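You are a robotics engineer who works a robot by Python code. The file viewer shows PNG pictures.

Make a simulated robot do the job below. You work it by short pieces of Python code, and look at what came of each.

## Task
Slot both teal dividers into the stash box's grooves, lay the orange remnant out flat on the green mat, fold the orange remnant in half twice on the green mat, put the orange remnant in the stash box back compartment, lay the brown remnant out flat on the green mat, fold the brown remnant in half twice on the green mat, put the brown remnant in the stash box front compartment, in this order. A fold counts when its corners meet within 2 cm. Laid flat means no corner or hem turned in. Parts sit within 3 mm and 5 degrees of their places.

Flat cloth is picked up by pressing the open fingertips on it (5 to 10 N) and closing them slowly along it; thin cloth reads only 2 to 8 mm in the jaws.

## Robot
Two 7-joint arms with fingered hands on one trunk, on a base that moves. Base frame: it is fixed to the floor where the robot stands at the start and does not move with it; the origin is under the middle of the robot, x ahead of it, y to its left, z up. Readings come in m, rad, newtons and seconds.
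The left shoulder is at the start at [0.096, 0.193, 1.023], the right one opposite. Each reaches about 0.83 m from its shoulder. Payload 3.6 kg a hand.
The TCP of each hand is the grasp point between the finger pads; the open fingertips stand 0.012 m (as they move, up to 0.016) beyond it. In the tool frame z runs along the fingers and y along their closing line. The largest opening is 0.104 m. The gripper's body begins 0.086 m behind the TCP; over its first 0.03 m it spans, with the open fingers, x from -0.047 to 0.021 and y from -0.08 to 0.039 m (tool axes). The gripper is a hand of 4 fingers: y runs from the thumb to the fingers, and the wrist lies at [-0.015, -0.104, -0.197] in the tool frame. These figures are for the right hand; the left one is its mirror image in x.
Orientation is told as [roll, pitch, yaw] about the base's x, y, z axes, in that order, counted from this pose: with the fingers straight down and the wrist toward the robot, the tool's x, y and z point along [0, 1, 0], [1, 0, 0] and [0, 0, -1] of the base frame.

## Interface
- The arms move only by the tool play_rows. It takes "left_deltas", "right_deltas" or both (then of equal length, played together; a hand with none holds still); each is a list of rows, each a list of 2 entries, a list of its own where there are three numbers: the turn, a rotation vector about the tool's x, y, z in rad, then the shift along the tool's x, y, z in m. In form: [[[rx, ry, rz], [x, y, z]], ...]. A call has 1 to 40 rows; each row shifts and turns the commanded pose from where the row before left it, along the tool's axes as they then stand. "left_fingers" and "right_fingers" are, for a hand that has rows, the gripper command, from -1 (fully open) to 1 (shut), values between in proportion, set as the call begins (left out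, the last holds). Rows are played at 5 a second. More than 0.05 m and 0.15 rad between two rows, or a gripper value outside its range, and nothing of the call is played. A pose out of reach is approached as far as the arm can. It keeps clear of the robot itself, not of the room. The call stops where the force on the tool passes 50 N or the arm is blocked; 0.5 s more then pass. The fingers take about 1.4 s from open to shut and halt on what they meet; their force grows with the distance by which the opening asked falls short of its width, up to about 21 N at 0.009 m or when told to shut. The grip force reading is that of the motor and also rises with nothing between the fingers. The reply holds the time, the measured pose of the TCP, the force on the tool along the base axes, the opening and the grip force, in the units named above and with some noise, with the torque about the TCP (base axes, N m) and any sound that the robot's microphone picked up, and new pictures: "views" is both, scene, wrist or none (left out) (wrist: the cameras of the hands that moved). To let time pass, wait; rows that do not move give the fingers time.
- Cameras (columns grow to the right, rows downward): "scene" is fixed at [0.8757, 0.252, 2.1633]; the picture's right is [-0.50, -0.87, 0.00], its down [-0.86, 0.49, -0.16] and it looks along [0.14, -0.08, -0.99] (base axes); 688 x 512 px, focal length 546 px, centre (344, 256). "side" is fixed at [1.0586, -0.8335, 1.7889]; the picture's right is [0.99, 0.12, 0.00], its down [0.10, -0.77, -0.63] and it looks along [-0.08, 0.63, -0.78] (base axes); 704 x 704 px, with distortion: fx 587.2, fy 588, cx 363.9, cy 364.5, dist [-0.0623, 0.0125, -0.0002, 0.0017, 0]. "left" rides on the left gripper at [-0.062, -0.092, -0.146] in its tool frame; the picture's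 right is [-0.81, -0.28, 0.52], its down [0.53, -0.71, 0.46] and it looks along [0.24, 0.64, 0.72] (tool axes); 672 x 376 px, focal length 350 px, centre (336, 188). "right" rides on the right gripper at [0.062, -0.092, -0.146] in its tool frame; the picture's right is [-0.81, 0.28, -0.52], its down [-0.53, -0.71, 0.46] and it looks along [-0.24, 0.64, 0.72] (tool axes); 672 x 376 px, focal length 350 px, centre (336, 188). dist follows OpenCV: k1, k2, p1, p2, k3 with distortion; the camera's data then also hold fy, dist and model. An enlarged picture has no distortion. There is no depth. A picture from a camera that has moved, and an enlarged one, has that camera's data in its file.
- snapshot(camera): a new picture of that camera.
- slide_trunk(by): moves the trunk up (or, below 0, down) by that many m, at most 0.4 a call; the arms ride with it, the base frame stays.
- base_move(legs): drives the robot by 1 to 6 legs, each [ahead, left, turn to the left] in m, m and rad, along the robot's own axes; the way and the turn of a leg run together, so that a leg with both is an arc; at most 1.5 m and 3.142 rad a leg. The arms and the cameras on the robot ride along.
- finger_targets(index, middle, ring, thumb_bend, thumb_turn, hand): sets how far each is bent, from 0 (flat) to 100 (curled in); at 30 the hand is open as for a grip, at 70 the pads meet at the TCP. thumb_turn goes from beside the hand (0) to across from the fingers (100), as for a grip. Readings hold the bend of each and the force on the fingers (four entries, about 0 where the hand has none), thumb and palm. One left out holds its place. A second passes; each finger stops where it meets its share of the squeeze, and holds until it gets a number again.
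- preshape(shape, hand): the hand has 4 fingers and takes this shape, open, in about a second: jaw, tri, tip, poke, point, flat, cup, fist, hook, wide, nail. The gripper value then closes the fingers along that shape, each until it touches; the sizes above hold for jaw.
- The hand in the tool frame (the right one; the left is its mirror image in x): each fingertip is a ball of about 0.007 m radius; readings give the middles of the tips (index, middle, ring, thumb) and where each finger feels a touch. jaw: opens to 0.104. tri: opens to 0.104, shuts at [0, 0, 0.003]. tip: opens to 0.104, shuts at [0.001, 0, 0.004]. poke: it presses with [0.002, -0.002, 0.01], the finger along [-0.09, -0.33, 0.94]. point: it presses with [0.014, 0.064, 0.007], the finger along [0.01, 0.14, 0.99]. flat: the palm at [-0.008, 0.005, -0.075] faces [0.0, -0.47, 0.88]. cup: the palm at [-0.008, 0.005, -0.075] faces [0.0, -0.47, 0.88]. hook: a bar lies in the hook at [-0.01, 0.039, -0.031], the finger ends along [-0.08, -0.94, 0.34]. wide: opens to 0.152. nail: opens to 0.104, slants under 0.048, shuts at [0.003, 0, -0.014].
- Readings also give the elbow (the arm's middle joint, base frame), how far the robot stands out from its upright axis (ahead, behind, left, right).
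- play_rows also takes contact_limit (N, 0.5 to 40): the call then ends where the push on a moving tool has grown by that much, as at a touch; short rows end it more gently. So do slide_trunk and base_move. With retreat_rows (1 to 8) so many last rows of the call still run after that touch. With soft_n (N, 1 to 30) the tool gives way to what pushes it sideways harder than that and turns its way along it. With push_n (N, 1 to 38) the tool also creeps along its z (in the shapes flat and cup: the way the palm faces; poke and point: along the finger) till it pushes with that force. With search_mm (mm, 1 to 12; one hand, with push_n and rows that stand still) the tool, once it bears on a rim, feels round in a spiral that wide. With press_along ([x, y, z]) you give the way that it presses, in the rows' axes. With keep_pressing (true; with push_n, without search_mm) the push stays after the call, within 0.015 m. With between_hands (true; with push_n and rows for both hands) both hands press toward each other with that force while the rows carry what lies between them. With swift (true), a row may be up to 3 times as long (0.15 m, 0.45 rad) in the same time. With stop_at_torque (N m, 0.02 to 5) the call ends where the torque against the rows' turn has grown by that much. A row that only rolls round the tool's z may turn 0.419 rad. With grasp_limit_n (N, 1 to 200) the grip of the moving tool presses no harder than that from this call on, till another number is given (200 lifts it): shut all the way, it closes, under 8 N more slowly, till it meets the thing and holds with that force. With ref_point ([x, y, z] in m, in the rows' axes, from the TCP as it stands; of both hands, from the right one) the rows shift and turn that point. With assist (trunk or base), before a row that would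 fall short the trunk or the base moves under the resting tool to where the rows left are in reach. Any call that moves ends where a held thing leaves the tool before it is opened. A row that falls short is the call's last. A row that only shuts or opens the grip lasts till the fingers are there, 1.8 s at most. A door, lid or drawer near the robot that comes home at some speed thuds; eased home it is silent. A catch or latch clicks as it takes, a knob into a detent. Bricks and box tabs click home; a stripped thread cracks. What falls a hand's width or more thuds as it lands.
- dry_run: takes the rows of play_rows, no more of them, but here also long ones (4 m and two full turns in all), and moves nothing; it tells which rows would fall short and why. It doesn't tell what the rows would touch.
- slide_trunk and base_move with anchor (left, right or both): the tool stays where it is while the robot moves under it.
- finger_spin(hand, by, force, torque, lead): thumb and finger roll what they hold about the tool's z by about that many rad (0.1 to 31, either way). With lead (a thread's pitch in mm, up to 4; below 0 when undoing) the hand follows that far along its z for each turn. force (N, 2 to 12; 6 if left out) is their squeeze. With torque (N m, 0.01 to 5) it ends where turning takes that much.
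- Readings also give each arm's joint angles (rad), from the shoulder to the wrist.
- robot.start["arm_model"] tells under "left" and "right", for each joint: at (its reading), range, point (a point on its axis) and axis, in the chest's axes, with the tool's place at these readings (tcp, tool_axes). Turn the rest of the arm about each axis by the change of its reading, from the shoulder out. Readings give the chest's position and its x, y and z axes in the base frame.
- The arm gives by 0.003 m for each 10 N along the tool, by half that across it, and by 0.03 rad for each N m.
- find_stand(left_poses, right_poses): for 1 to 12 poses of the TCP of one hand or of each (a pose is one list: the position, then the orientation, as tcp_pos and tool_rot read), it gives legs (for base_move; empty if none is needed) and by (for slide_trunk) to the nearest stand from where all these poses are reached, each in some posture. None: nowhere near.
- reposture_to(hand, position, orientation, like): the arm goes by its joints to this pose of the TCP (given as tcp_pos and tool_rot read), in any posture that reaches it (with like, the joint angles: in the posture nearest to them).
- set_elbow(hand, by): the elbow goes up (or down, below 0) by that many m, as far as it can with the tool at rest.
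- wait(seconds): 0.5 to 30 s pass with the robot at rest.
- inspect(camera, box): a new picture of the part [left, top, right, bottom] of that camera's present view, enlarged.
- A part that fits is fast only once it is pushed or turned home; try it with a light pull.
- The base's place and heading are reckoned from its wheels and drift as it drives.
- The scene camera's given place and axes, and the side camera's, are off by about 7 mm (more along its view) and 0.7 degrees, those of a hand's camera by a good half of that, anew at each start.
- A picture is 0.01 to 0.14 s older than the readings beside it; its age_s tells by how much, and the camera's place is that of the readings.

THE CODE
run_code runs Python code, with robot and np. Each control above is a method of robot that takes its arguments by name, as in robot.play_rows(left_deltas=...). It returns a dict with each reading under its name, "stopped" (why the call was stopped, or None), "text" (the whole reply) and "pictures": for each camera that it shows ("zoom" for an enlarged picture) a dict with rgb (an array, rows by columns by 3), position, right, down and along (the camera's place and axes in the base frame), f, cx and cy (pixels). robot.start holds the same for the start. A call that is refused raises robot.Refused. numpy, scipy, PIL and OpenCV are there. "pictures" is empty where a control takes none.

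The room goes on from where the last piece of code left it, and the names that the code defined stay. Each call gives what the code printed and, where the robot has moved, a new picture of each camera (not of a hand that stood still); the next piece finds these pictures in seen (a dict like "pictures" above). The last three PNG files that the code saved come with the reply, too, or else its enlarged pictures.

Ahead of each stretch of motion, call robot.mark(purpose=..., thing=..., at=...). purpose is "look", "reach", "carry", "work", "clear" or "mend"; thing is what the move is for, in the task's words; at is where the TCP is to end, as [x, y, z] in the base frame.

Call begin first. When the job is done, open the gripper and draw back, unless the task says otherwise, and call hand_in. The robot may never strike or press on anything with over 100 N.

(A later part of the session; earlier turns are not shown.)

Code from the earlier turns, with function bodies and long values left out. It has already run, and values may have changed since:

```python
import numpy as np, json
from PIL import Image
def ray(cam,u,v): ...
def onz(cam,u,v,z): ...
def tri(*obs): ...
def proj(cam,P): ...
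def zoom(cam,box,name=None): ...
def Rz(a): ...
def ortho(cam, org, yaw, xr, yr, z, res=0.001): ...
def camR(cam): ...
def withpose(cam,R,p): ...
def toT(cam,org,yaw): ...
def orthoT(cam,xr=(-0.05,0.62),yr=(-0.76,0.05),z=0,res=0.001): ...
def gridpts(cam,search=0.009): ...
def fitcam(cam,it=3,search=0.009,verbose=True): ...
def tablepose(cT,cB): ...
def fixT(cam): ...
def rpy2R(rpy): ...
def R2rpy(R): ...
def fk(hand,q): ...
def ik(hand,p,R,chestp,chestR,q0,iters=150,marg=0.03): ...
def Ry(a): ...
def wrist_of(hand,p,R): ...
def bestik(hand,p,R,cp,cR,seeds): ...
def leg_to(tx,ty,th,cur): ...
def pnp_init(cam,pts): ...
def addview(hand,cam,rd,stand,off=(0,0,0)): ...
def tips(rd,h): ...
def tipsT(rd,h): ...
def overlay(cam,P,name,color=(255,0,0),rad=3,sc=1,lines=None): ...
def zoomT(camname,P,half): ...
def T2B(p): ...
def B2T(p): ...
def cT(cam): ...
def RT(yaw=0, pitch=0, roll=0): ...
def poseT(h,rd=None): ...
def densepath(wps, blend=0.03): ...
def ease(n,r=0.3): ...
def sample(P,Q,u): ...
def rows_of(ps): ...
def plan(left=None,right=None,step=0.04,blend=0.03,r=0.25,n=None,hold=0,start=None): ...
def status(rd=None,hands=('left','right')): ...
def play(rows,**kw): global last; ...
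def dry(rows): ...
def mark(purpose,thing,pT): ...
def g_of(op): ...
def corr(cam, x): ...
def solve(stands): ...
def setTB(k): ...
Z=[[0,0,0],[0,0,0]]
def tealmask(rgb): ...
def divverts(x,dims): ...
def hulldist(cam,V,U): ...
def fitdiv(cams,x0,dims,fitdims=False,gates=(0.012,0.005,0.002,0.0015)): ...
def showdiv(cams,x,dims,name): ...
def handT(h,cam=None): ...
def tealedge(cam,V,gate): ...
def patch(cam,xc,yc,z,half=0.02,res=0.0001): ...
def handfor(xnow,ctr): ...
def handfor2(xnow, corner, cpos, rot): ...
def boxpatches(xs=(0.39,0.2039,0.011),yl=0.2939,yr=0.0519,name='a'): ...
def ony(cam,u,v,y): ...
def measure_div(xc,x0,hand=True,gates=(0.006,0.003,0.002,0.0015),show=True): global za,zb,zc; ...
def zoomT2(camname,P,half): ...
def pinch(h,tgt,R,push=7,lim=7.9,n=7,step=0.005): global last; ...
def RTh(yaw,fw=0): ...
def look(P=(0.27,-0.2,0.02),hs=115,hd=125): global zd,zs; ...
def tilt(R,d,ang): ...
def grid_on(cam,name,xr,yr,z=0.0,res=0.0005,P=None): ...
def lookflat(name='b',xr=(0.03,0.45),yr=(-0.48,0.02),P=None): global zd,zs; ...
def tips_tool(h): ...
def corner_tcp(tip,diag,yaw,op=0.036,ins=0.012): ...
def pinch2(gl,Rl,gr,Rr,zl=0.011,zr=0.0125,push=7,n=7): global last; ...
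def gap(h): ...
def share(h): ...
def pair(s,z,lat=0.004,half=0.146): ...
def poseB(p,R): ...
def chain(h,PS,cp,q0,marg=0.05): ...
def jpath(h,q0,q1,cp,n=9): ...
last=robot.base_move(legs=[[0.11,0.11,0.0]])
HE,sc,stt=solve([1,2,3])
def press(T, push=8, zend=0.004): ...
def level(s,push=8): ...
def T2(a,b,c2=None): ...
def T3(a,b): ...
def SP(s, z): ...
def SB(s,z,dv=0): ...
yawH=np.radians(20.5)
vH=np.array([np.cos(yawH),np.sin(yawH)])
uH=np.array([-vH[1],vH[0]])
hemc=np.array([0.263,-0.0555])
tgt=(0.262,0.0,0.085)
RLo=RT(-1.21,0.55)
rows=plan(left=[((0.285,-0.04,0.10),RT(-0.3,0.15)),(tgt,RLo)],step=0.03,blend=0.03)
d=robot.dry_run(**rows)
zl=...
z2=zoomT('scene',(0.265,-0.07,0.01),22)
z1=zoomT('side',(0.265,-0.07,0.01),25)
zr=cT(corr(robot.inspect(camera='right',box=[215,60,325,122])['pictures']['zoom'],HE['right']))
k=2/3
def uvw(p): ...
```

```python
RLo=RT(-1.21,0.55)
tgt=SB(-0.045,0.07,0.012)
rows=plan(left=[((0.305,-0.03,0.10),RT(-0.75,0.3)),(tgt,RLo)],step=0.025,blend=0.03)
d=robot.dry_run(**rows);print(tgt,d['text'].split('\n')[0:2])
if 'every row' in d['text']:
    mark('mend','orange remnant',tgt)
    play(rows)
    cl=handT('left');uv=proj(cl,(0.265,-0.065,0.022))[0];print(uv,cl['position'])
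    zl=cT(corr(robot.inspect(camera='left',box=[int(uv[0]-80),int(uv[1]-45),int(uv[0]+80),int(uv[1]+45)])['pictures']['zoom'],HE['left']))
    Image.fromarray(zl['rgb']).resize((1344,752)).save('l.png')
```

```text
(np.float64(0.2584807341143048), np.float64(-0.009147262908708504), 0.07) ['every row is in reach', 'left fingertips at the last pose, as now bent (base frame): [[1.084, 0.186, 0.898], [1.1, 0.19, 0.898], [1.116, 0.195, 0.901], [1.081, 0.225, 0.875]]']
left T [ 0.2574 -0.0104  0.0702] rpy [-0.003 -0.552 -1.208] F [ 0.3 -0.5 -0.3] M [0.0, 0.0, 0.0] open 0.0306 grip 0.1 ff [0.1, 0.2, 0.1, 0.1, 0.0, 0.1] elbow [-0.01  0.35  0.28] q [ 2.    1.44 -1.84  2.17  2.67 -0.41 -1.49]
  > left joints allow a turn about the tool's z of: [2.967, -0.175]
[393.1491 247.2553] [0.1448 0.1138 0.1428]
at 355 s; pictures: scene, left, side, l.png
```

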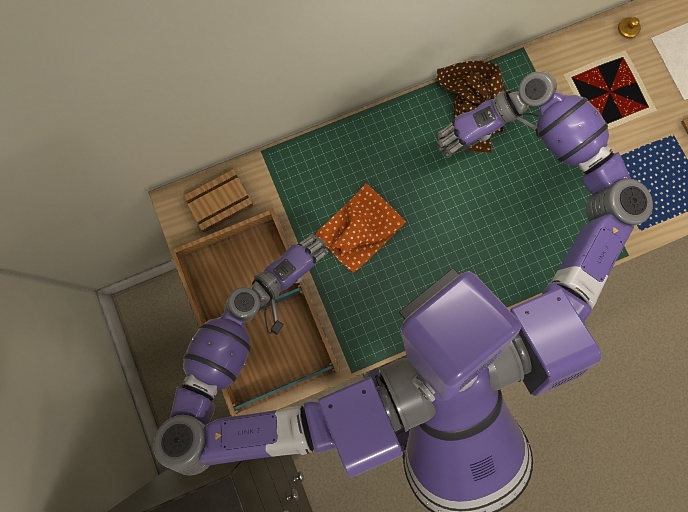

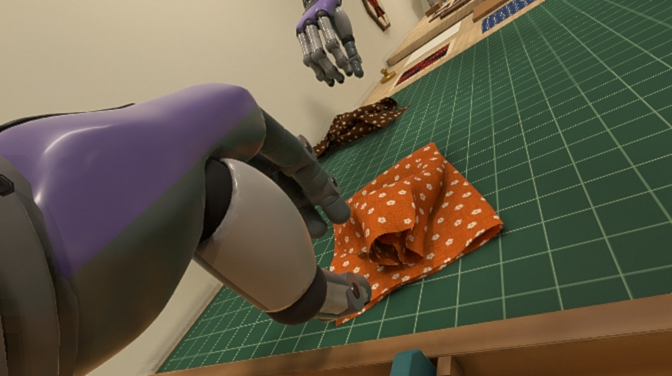

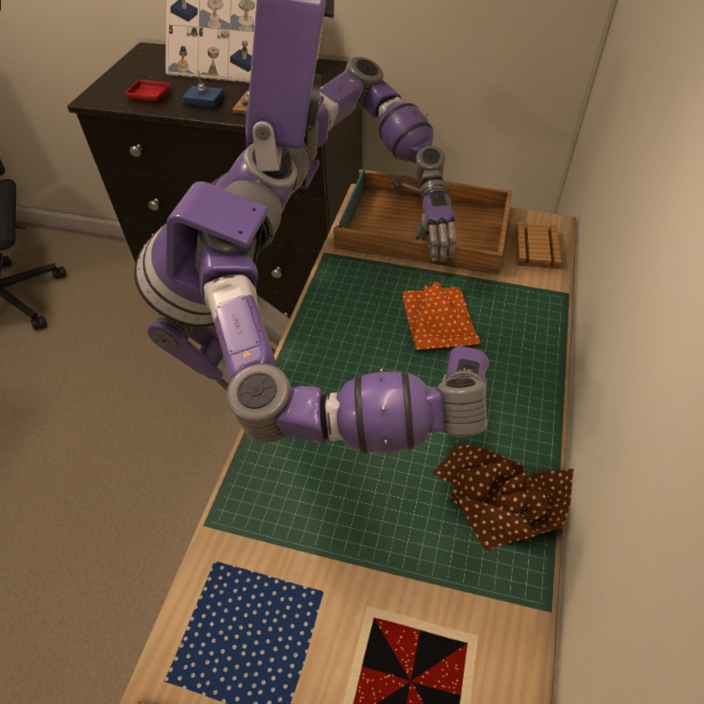

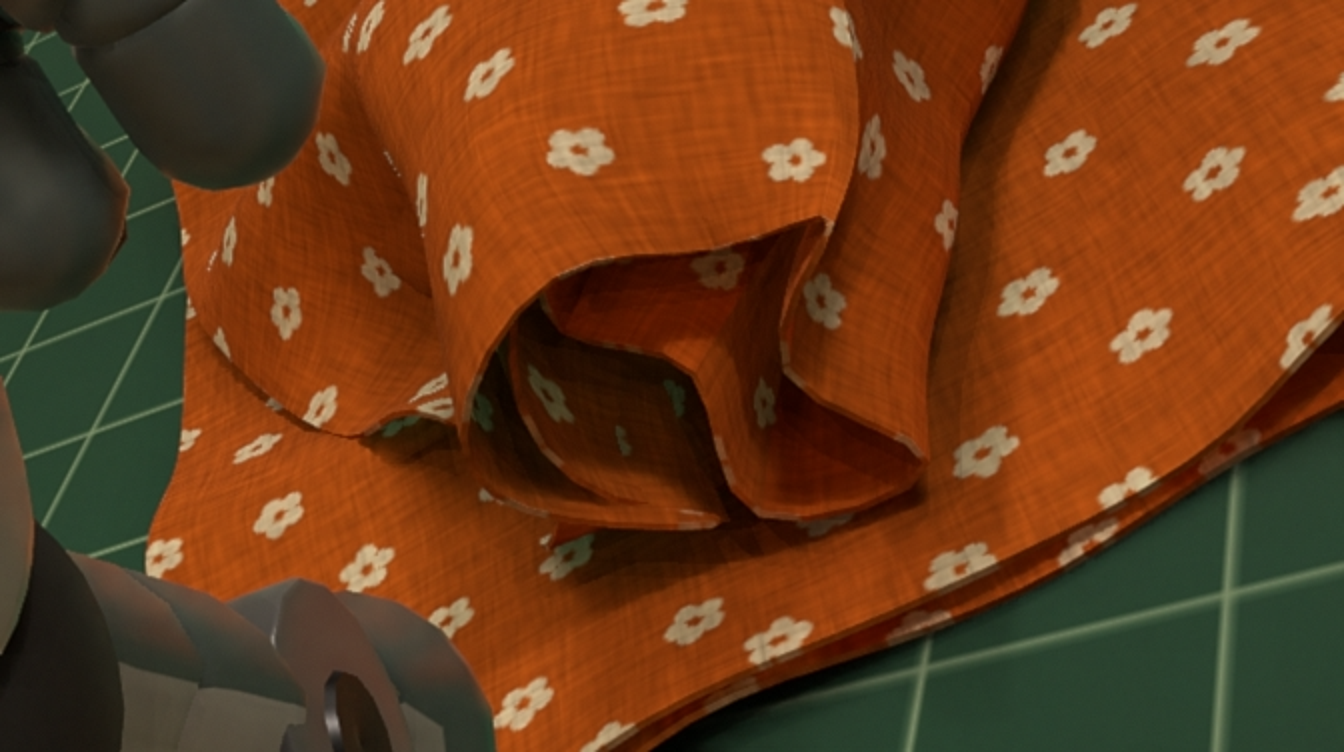

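```python
RR=RT(yawH,0.0)
tR=SB(0.024,0.058,0.019)
tL=(0.248,0.062,0.105)
rows=plan(left=[((0.255,0.01,0.10),RLo),(tL,RLo)],right=[((0.33,-0.25,0.12),RT(0.9,0.1)),(SB(0.04,0.095,0.019),RT(yawH+0.05,0.0)),(tR,RR)],step=0.035,blend=0.04)
d=robot.dry_run(**rows);print(d['text'].split('\n')[0:1],len(rows['left_deltas']))
if 'every row' in d['text']:
    mark('mend','orange remnant',SB(0.024,0.024,0.019))
    play(rows,right_fingers=g_of(0.027))
    P=tipsT(last,'right');print([uvw(q) for q in P])
    def mouth(P0=(0.272,-0.068,0.025),w=90,name='l.png'):
        global zl
        cl=handT('left');uv=proj(cl,P0)[0];h=w*0.56
        uv=[np.clip(uv[0],w,672-w),np.clip(uv[1],h,376-h)]
        zl=cT(corr(robot.inspect(camera='left',box=[int(uv[0]-w),int(uv[1]-h),int(uv[0]+w),int(uv[1]+h)])['pictures']['zoom'],HE['left']))
        Image.fromarray(zl['rgb']).resize((1008,564)).save(name)
    mouth()
```

```text
['every row is in reach'] 16
left T [0.2491 0.0627 0.1036] rpy [-0.008 -0.553 -1.208] F [ 0.7 -0.  -0.3] M [0.04, 0.02, 0.01] open 0.0306 grip 0.1 ff [0.0, 0.0, 0.2, 0.1, 0.1, 0.0] elbow [-0.06  0.35  0.29] q [ 2.04  1.61 -1.76  2.09  2.71 -0.7  -1.5 ]
right T [ 0.2892 -0.0697  0.0582] rpy [0.001 0.    0.357] F [-0.  -0.7  0.6] M [-0.03, -0.01, 0.0] open 0.0294 grip 0.0 ff [0.0, 0.0, 0.0, 0.0, 0.0, 0.0] elbow [ 0.22 -0.41  0.24] q [ 1.95  0.3  -1.54  2.08  0.77 -1.52  1.4 ]
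  > left joints allow a turn about the tool's z of: [2.618, -0.524]
  > right joints allow a turn about the tool's z of: [1.745, -3.84]
[array([0.0406, 0.0165, 0.0536]), array([0.0406, 0.0336, 0.0534]), array([0.0403, 0.0491, 0.0572]), array([-0.0016,  0.0222,  0.0555])]
at 359 s; pictures: scene, right, left, side, l.png
```

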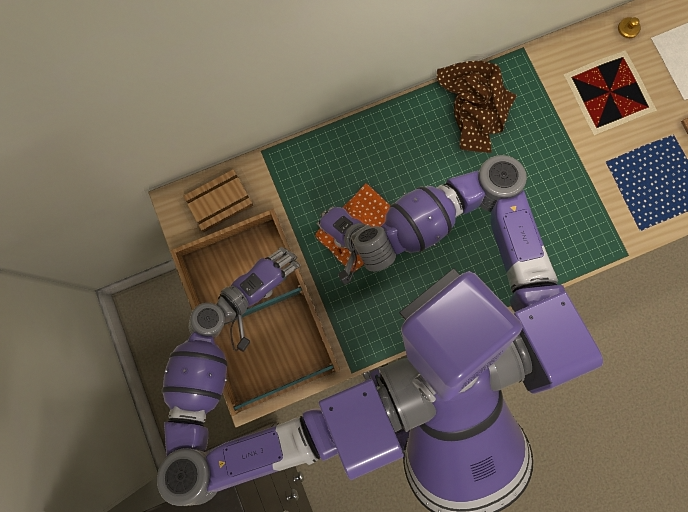

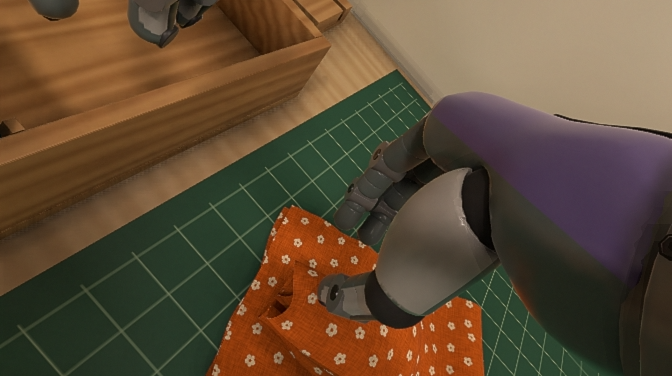

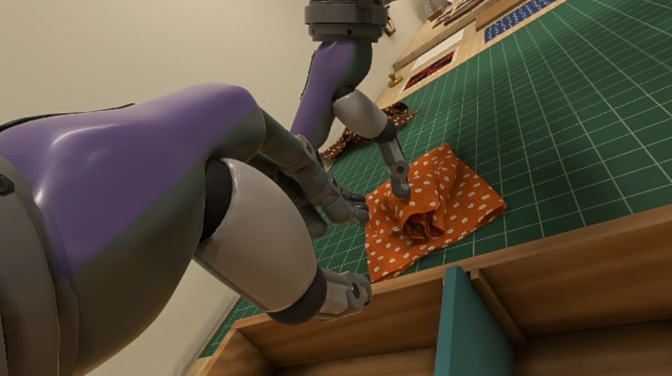

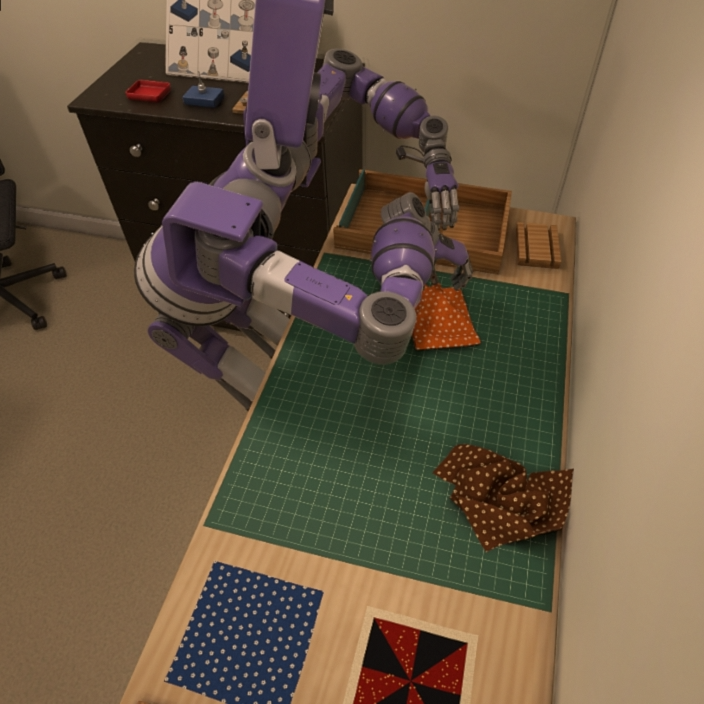

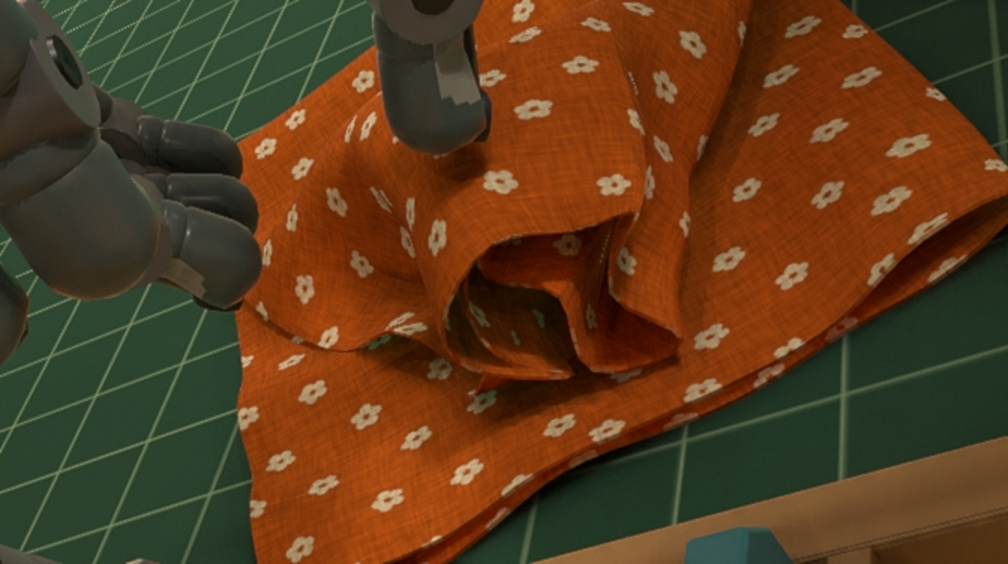

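```python
play(plan(right=[(SB(0.024,0.027,0.019),RR)],step=0.009),contact_limit=3)
mouth(name='a.png')
play({'right_deltas':[[[0,0,0],[0,-0.008/5,0]]]*5+[Z]*2},right_fingers=1,grasp_limit_n=7.9)
print(gap('right'));P=tipsT(last,'right');print([uvw(q) for q in P])
mouth()
```

```text
right T [ 0.2903 -0.073   0.0272] rpy [ 0.001 -0.001  0.359] F [0.1 0.  0.8] M [-0.04, 0.06, 0.01] open 0.0296 grip 0.0 ff [0.1, 0.0, 0.1, 0.0, 0.0, 0.0] elbow [ 0.22 -0.41  0.23] q [ 1.91  0.32 -1.6   2.06  0.71 -1.48  1.42]
  > right joints allow a turn about the tool's z of: [1.745, -4.014]
right T [ 0.2826 -0.0752  0.0264] rpy [ 0.001 -0.003  0.359] F [1.  0.6 1.1] M [0.01, 0.01, 0.01] open 0.0 grip 2.2 ff [0.0, 0.0, 0.0, 0.0, 0.0, 0.1] elbow [ 0.22 -0.42  0.23] q [ 1.91  0.32 -1.6   2.09  0.7  -1.49  1.44]
  > right joints allow a turn about the tool's z of: [1.745, -4.014]
0.0099
[array([0.0119, 0.019 , 0.0235]), array([0.0155, 0.0362, 0.0199]), array([0.0118, 0.0522, 0.0262]), array([0.0038, 0.0252, 0.0223])]
at 363 s; pictures: scene, right, side, a.png, l.png
```

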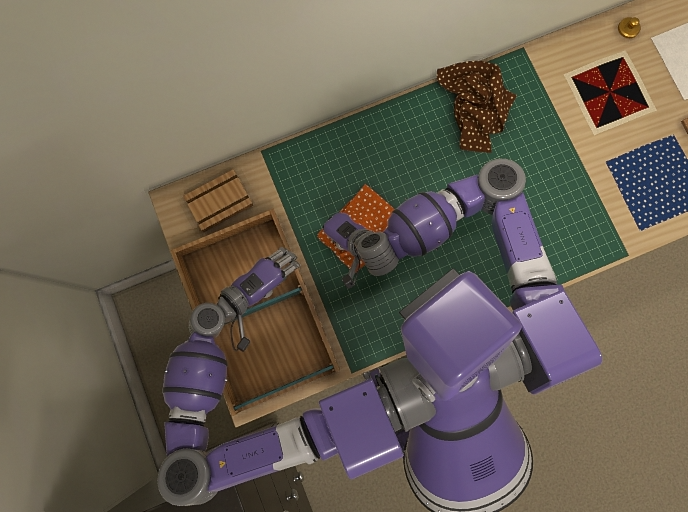

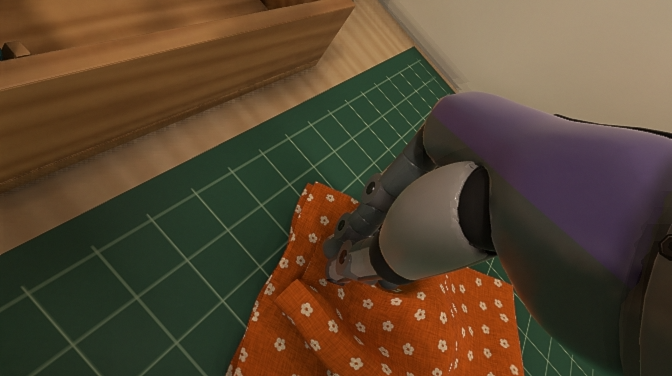

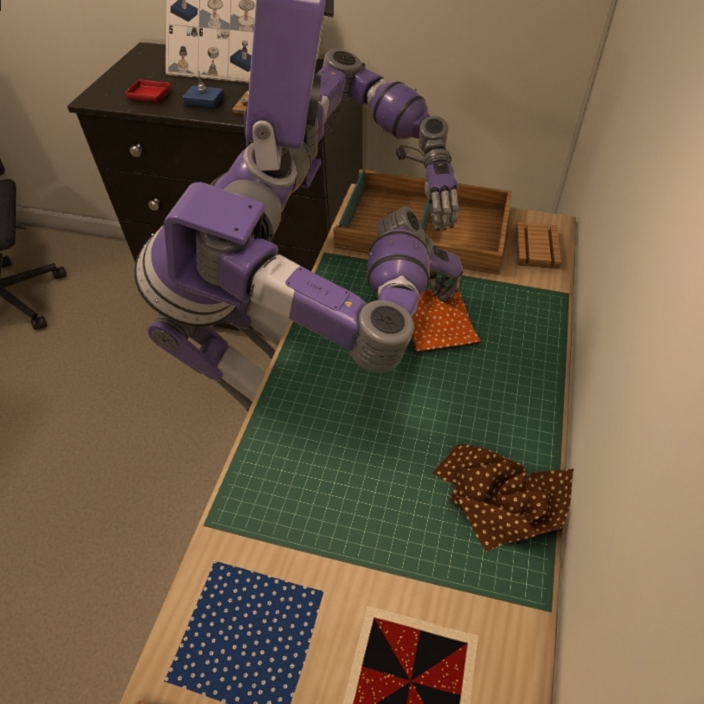

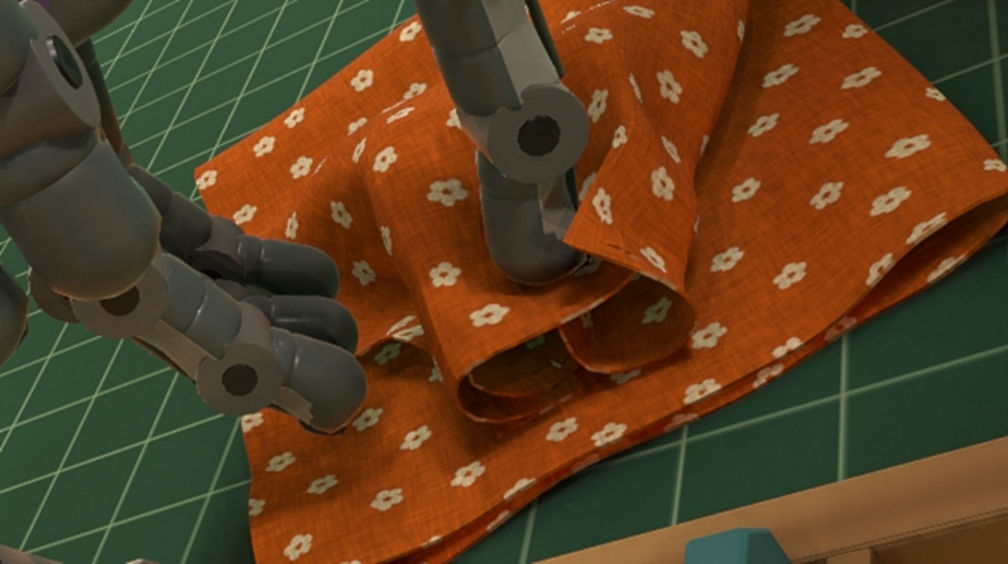

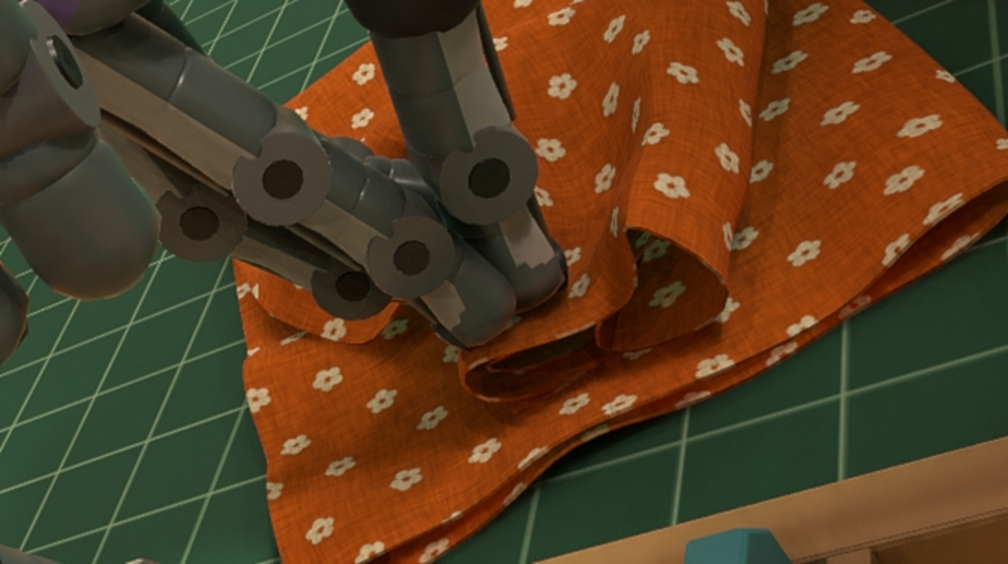

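```python
p,R=poseT('right')
play(plan(right=[((p[0],p[1],p[2]+0.025),RR)],step=0.008),grasp_limit_n=10)
print(gap('right'));P=tipsT(last,'right');print([uvw(q) for q in P])
mouth()
```

```text
right T [ 0.283  -0.0757  0.0531] rpy [ 0.001 -0.003  0.359] F [-0.2  0.1  0.4] M [-0.01, -0.02, -0.05] open 0.0 grip 9.9 ff [0.0, 0.0, 0.0, 0.0, 0.1, 0.1] elbow [ 0.23 -0.41  0.24] q [ 1.94  0.32 -1.55  2.11  0.76 -1.53  1.42]
  > right joints allow a turn about the tool's z of: [1.745, -4.014]
0.007
[array([0.014 , 0.0214, 0.0493]), array([0.0157, 0.0367, 0.0465]), array([0.012 , 0.0528, 0.0528]), array([0.0079, 0.0255, 0.0488])]
at 365 s; pictures: scene, right, side, l.png
```

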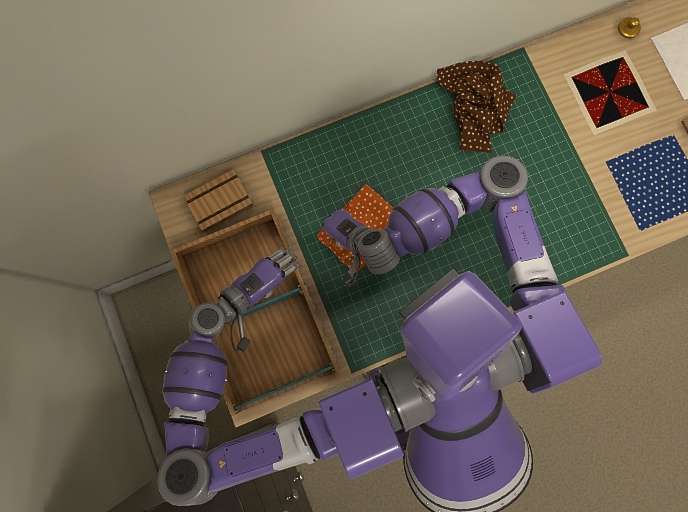

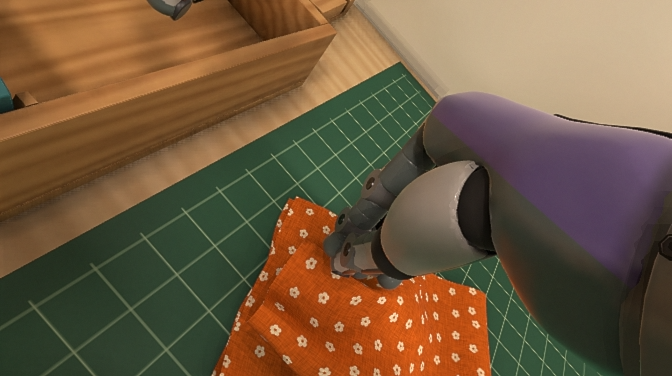

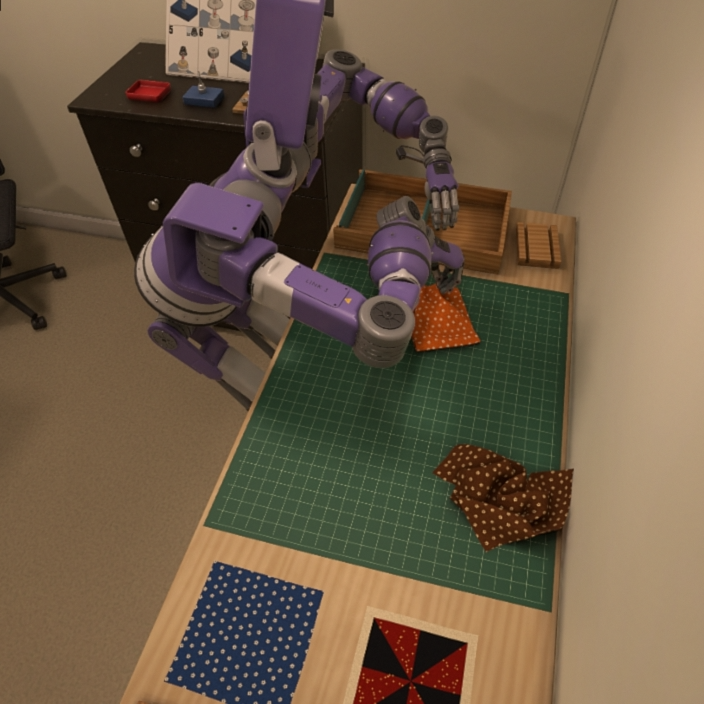

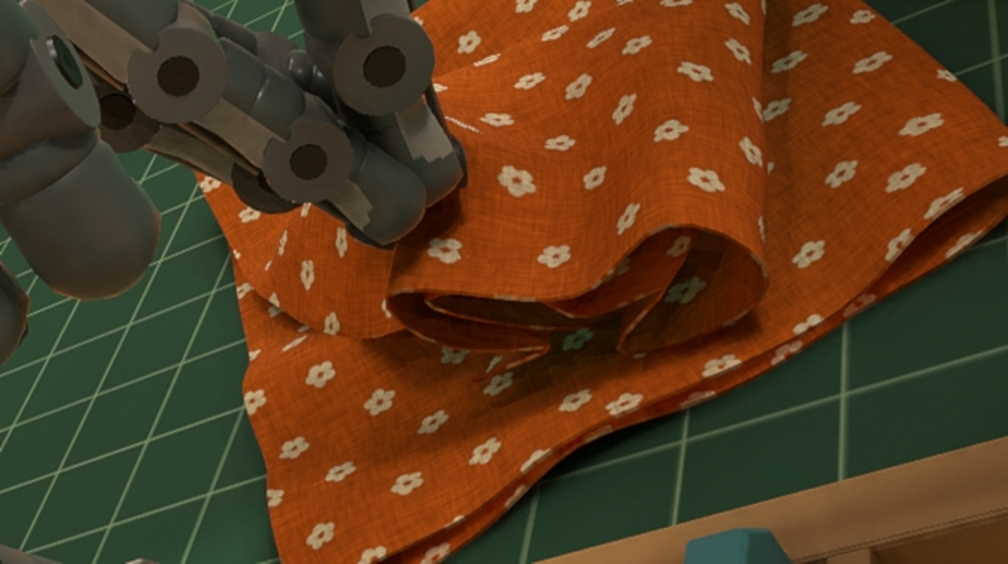

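```python
zr=cT(corr(robot.inspect(camera='right',box=[220,190,460,325])['pictures']['zoom'],HE['right']));Image.fromarray(zr['rgb']).resize((1008,564)).save('r.png')
z1=zoomT('side',(0.29,-0.08,0.03),28);Image.fromarray(z1['rgb']).save('a.png')
```

```text
at 368 s; pictures: r.png, a.png
```

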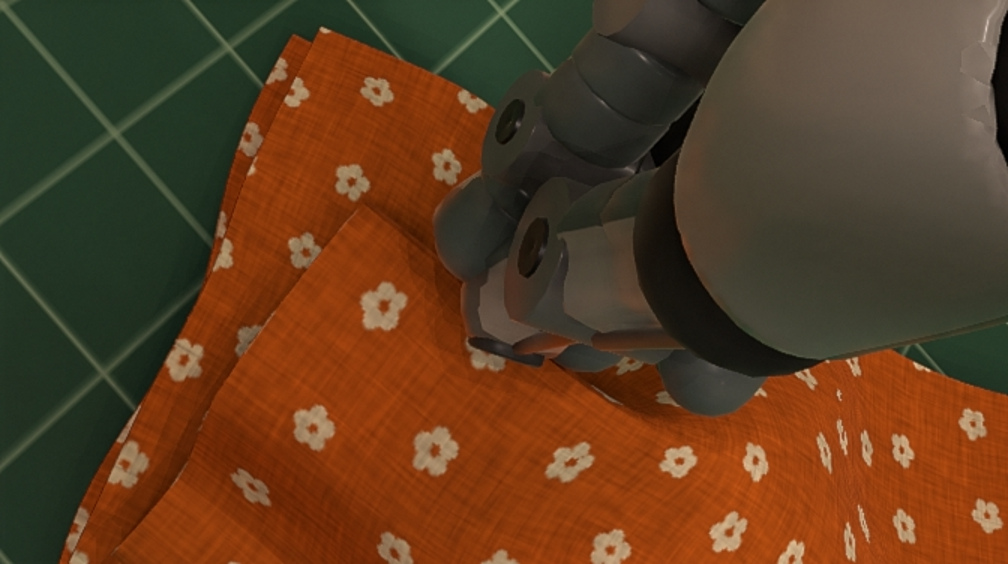

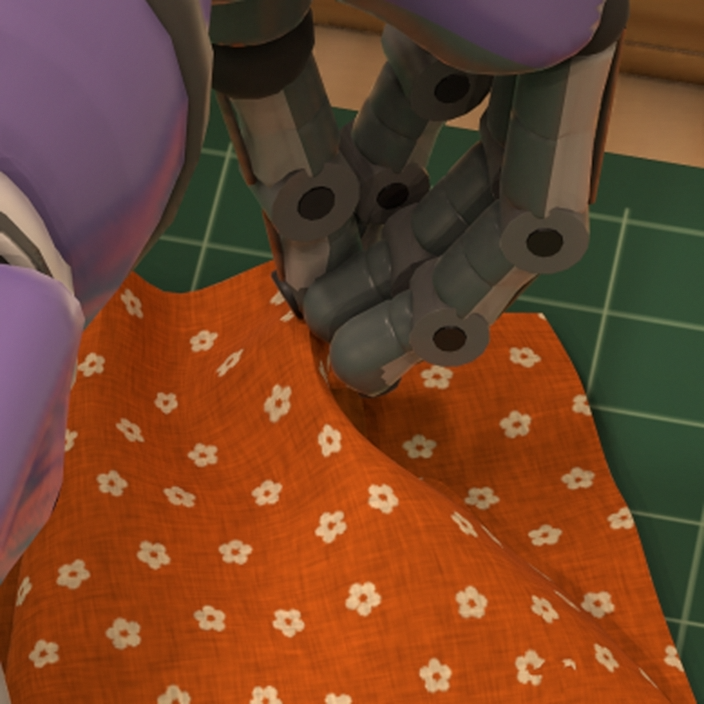

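```python
mouth(w=70)
k=2/3
print(uvw(onz(zr,360*k,208*k,0.03)))
last=robot.wait(0.5) if False else last
```

```text
[0.0202 0.0078 0.03  ]
at 370 s; pictures: l.png
```

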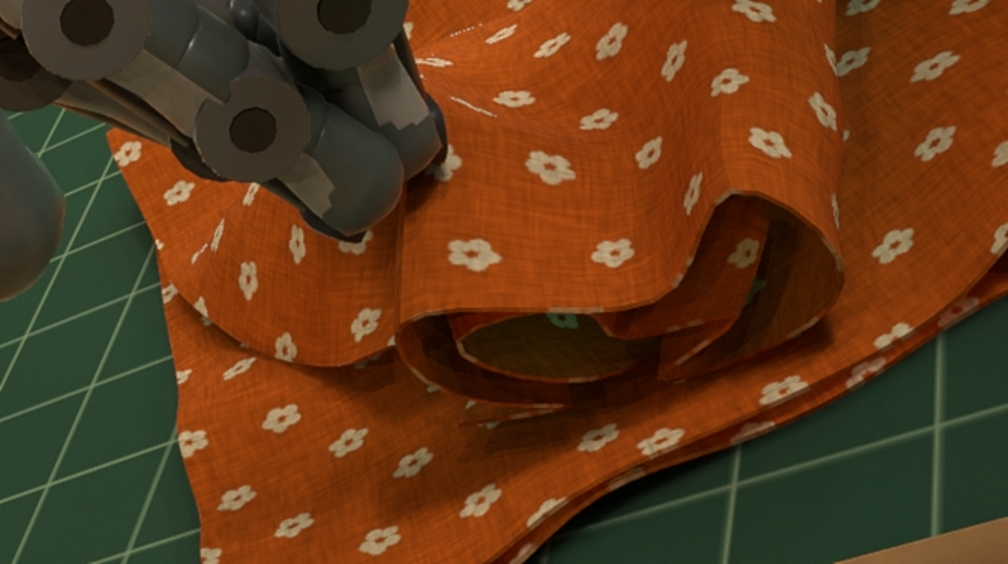

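```python
RR=RT(yawH,-0.06)
play(plan(right=[(SB(0.023,0.050,0.017),RR),(SB(0.023,0.03,0.018),RR)],step=0.008,blend=0.005),right_fingers=g_of(0.03))
play(plan(right=[(SB(0.023,0.013,0.018),RR)],step=0.004,r=0),contact_limit=2)
P=tipsT(last,'right');print([uvw(q) for q in P]);print(share('right'))
mouth(w=80)
```

```text
right T [ 0.2873 -0.0702  0.0304] rpy [-0.001  0.066  0.353] F [0.8 0.3 0.3] M [0.03, 0.0, -0.01] open 0.0247 grip 0.0 ff [0.0, 0.0, 0.1, 0.0, 0.1, 0.0] elbow [ 0.22 -0.4   0.23] q [ 1.92  0.29 -1.57  2.02  0.79 -1.49  1.4 ]
  > right joints allow a turn about the tool's z of: [1.92, -3.84]
STOPPED: stopped in row 5 (right hand): the force on the tool changed by as much as was asked; the commanded pose now lies on the row's line, as far along as the tool got
right T [ 0.2893 -0.0697  0.0141] rpy [0.001 0.055 0.352] F [-0.3  0.1  1.4] M [0.0, 0.0, 0.0] open 0.0325 grip 0.1 ff [0.0, 0.1, 0.0, 0.1, 0.0, 0.1] elbow [ 0.22 -0.4   0.22] q [ 1.89  0.29 -1.6   2.01  0.74 -1.47  1.4 ]
  > right joints allow a turn about the tool's z of: [1.396, -3.84]
  > stopped in row 5 (right hand): the force on the tool changed by as much as was asked; the commanded pose now lies on the row's line, as far along as the tool got
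[array([0.042 , 0.0168, 0.01  ]), array([0.0416, 0.0342, 0.0094]), array([0.0409, 0.0501, 0.0116]), array([-0.0035,  0.0223,  0.0123])]
(0.0, 1.4)
at 376 s; pictures: scene, right, side, l.png
```

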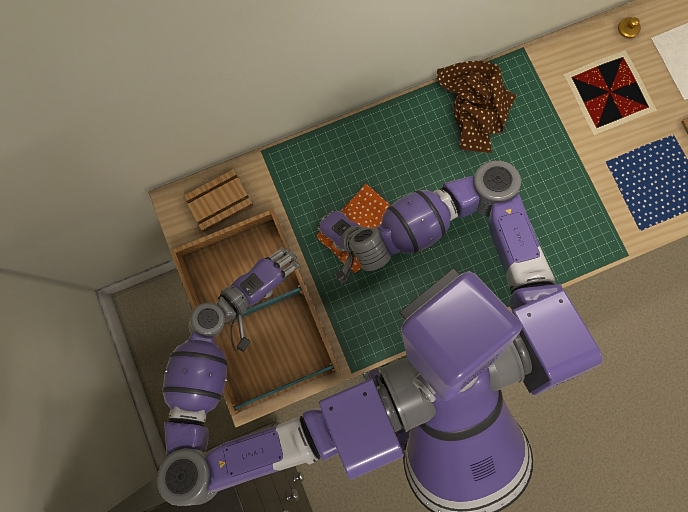

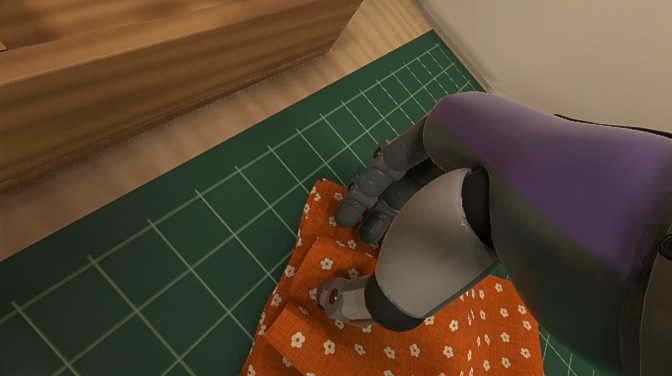

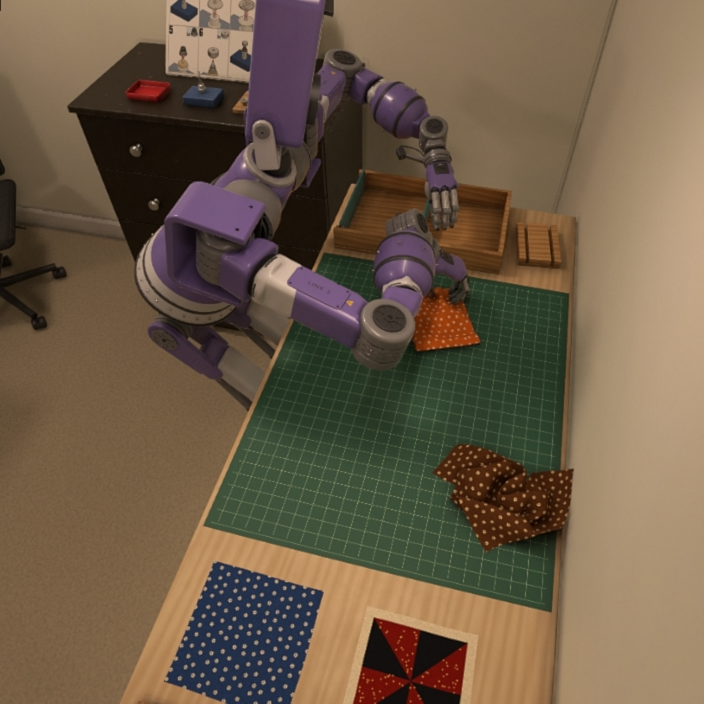

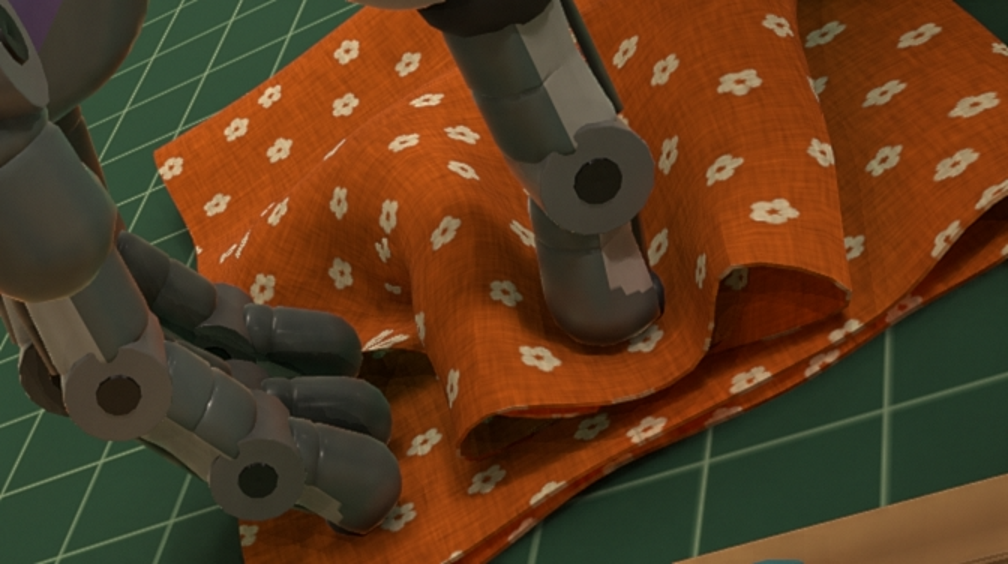

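```python
RR=RT(yawH,0.0)
p,R=poseT('right')
play(plan(right=[((p[0],p[1],p[2]+0.0012),RR)],n=2,r=0))
play({'right_deltas':[[[0,0,0],[0,-0.014/6,0]]]*6+[Z]*4},right_fingers=1,grasp_limit_n=7.9)
print(gap('right'));P=tipsT(last,'right');print([uvw(q) for q in P])
mouth(w=80)
```

```text
right T [ 0.2879 -0.0698  0.0157] rpy [-0.003  0.003  0.363] F [ 0.4 -0.   1.2] M [-0.04, 0.01, -0.01] open 0.0255 grip 1.7 ff [0.0, 0.0, 0.0, 0.0, 0.1, 0.0] elbow [ 0.22 -0.41  0.22] q [ 1.88  0.3  -1.61  2.05  0.68 -1.47  1.42]
  > right joints allow a turn about the tool's z of: [1.571, -3.84]
right T [ 0.2757 -0.0761  0.0159] rpy [-0.003  0.003  0.363] F [0.4 0.9 1.3] M [0.0, -0.05, 0.01] open 0.0082 grip 8.1 ff [0.0, 0.0, 0.1, 0.1, 0.0, 0.1] elbow [ 0.22 -0.41  0.22] q [ 1.87  0.32 -1.62  2.1   0.66 -1.5   1.44]
  > right joints allow a turn about the tool's z of: [1.745, -4.014]
0.0163
[array([0.0137, 0.0178, 0.0125]), array([0.0144, 0.0345, 0.013 ]), array([0.0118, 0.0518, 0.015 ]), array([-0.0023,  0.0231,  0.0144])]
at 379 s; pictures: scene, right, side, l.png
```

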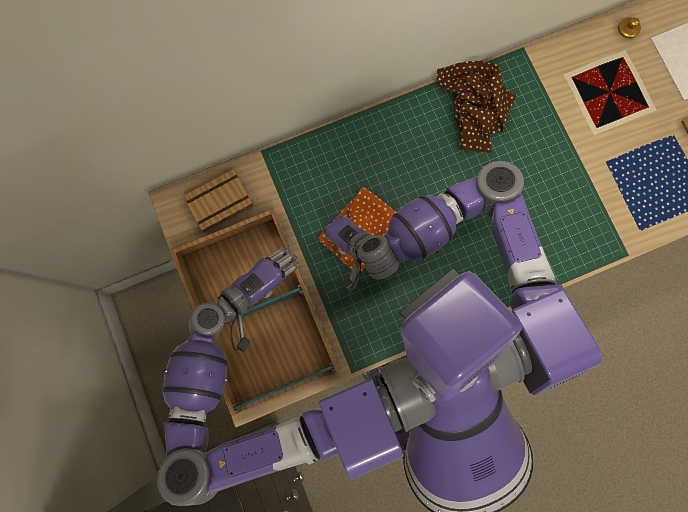

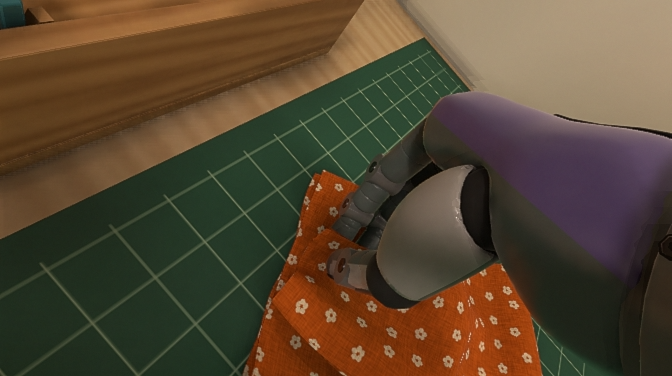

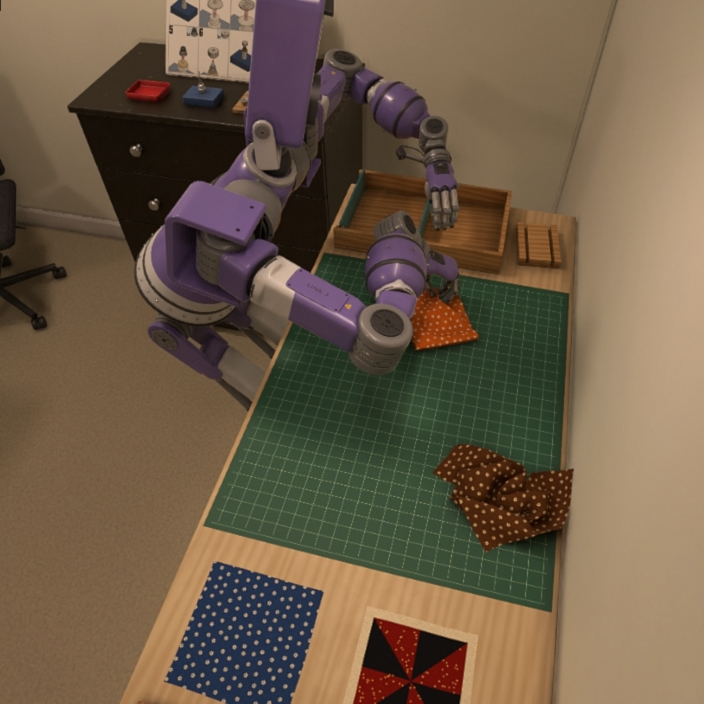

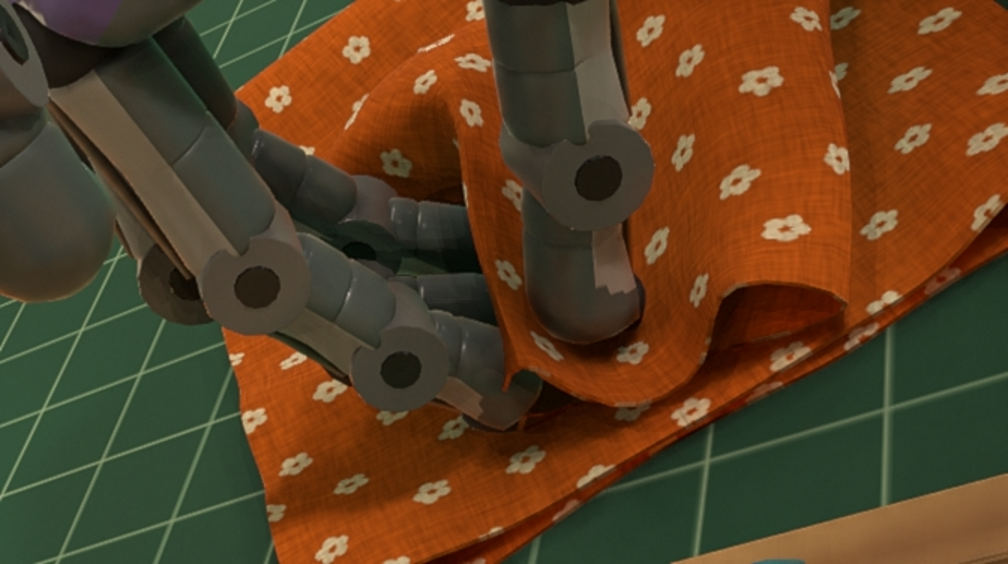

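```python
p,R=poseT('right')
play(plan(right=[(SB(0.026,0.035,0.010),RT(yawH,0.1)),(SB(0.032,0.052,0.025),RT(yawH,0.35))],step=0.012,blend=0.01),grasp_limit_n=10)
print(gap('right'));P=tipsT(last,'right');print([uvw(q) for q in P])
mouth((0.285,-0.068,0.035),w=85)
zr=cT(corr(robot.inspect(camera='right',box=[220,190,460,325])['pictures']['zoom'],HE['right']));Image.fromarray(zr['rgb']).resize((1008,564)).save('r.png')
z1=zoomT('side',(0.30,-0.08,0.03),32);Image.fromarray(z1['rgb']).save('a.png')
```

```text
right T [ 0.2961 -0.0746  0.0526] rpy [-0.001 -0.35   0.358] F [ 0.1 -0.2  0.3] M [-0.03, 0.03, 0.01] open 0.0052 grip 9.8 ff [0.0, 0.0, 0.1, 0.0, 0.1, 0.0] elbow [ 0.21 -0.43  0.22] q [ 1.87  0.37 -1.7   2.25  0.26 -1.54  1.57]
  > right joints allow a turn about the tool's z of: [1.396, -1.571]
0.0144
[array([0.0338, 0.0235, 0.0523]), array([0.0329, 0.0403, 0.0515]), array([0.0289, 0.0571, 0.0544]), array([0.0192, 0.0286, 0.0487])]
at 382 s; pictures: scene, right, side, l.png, r.png, a.png
```

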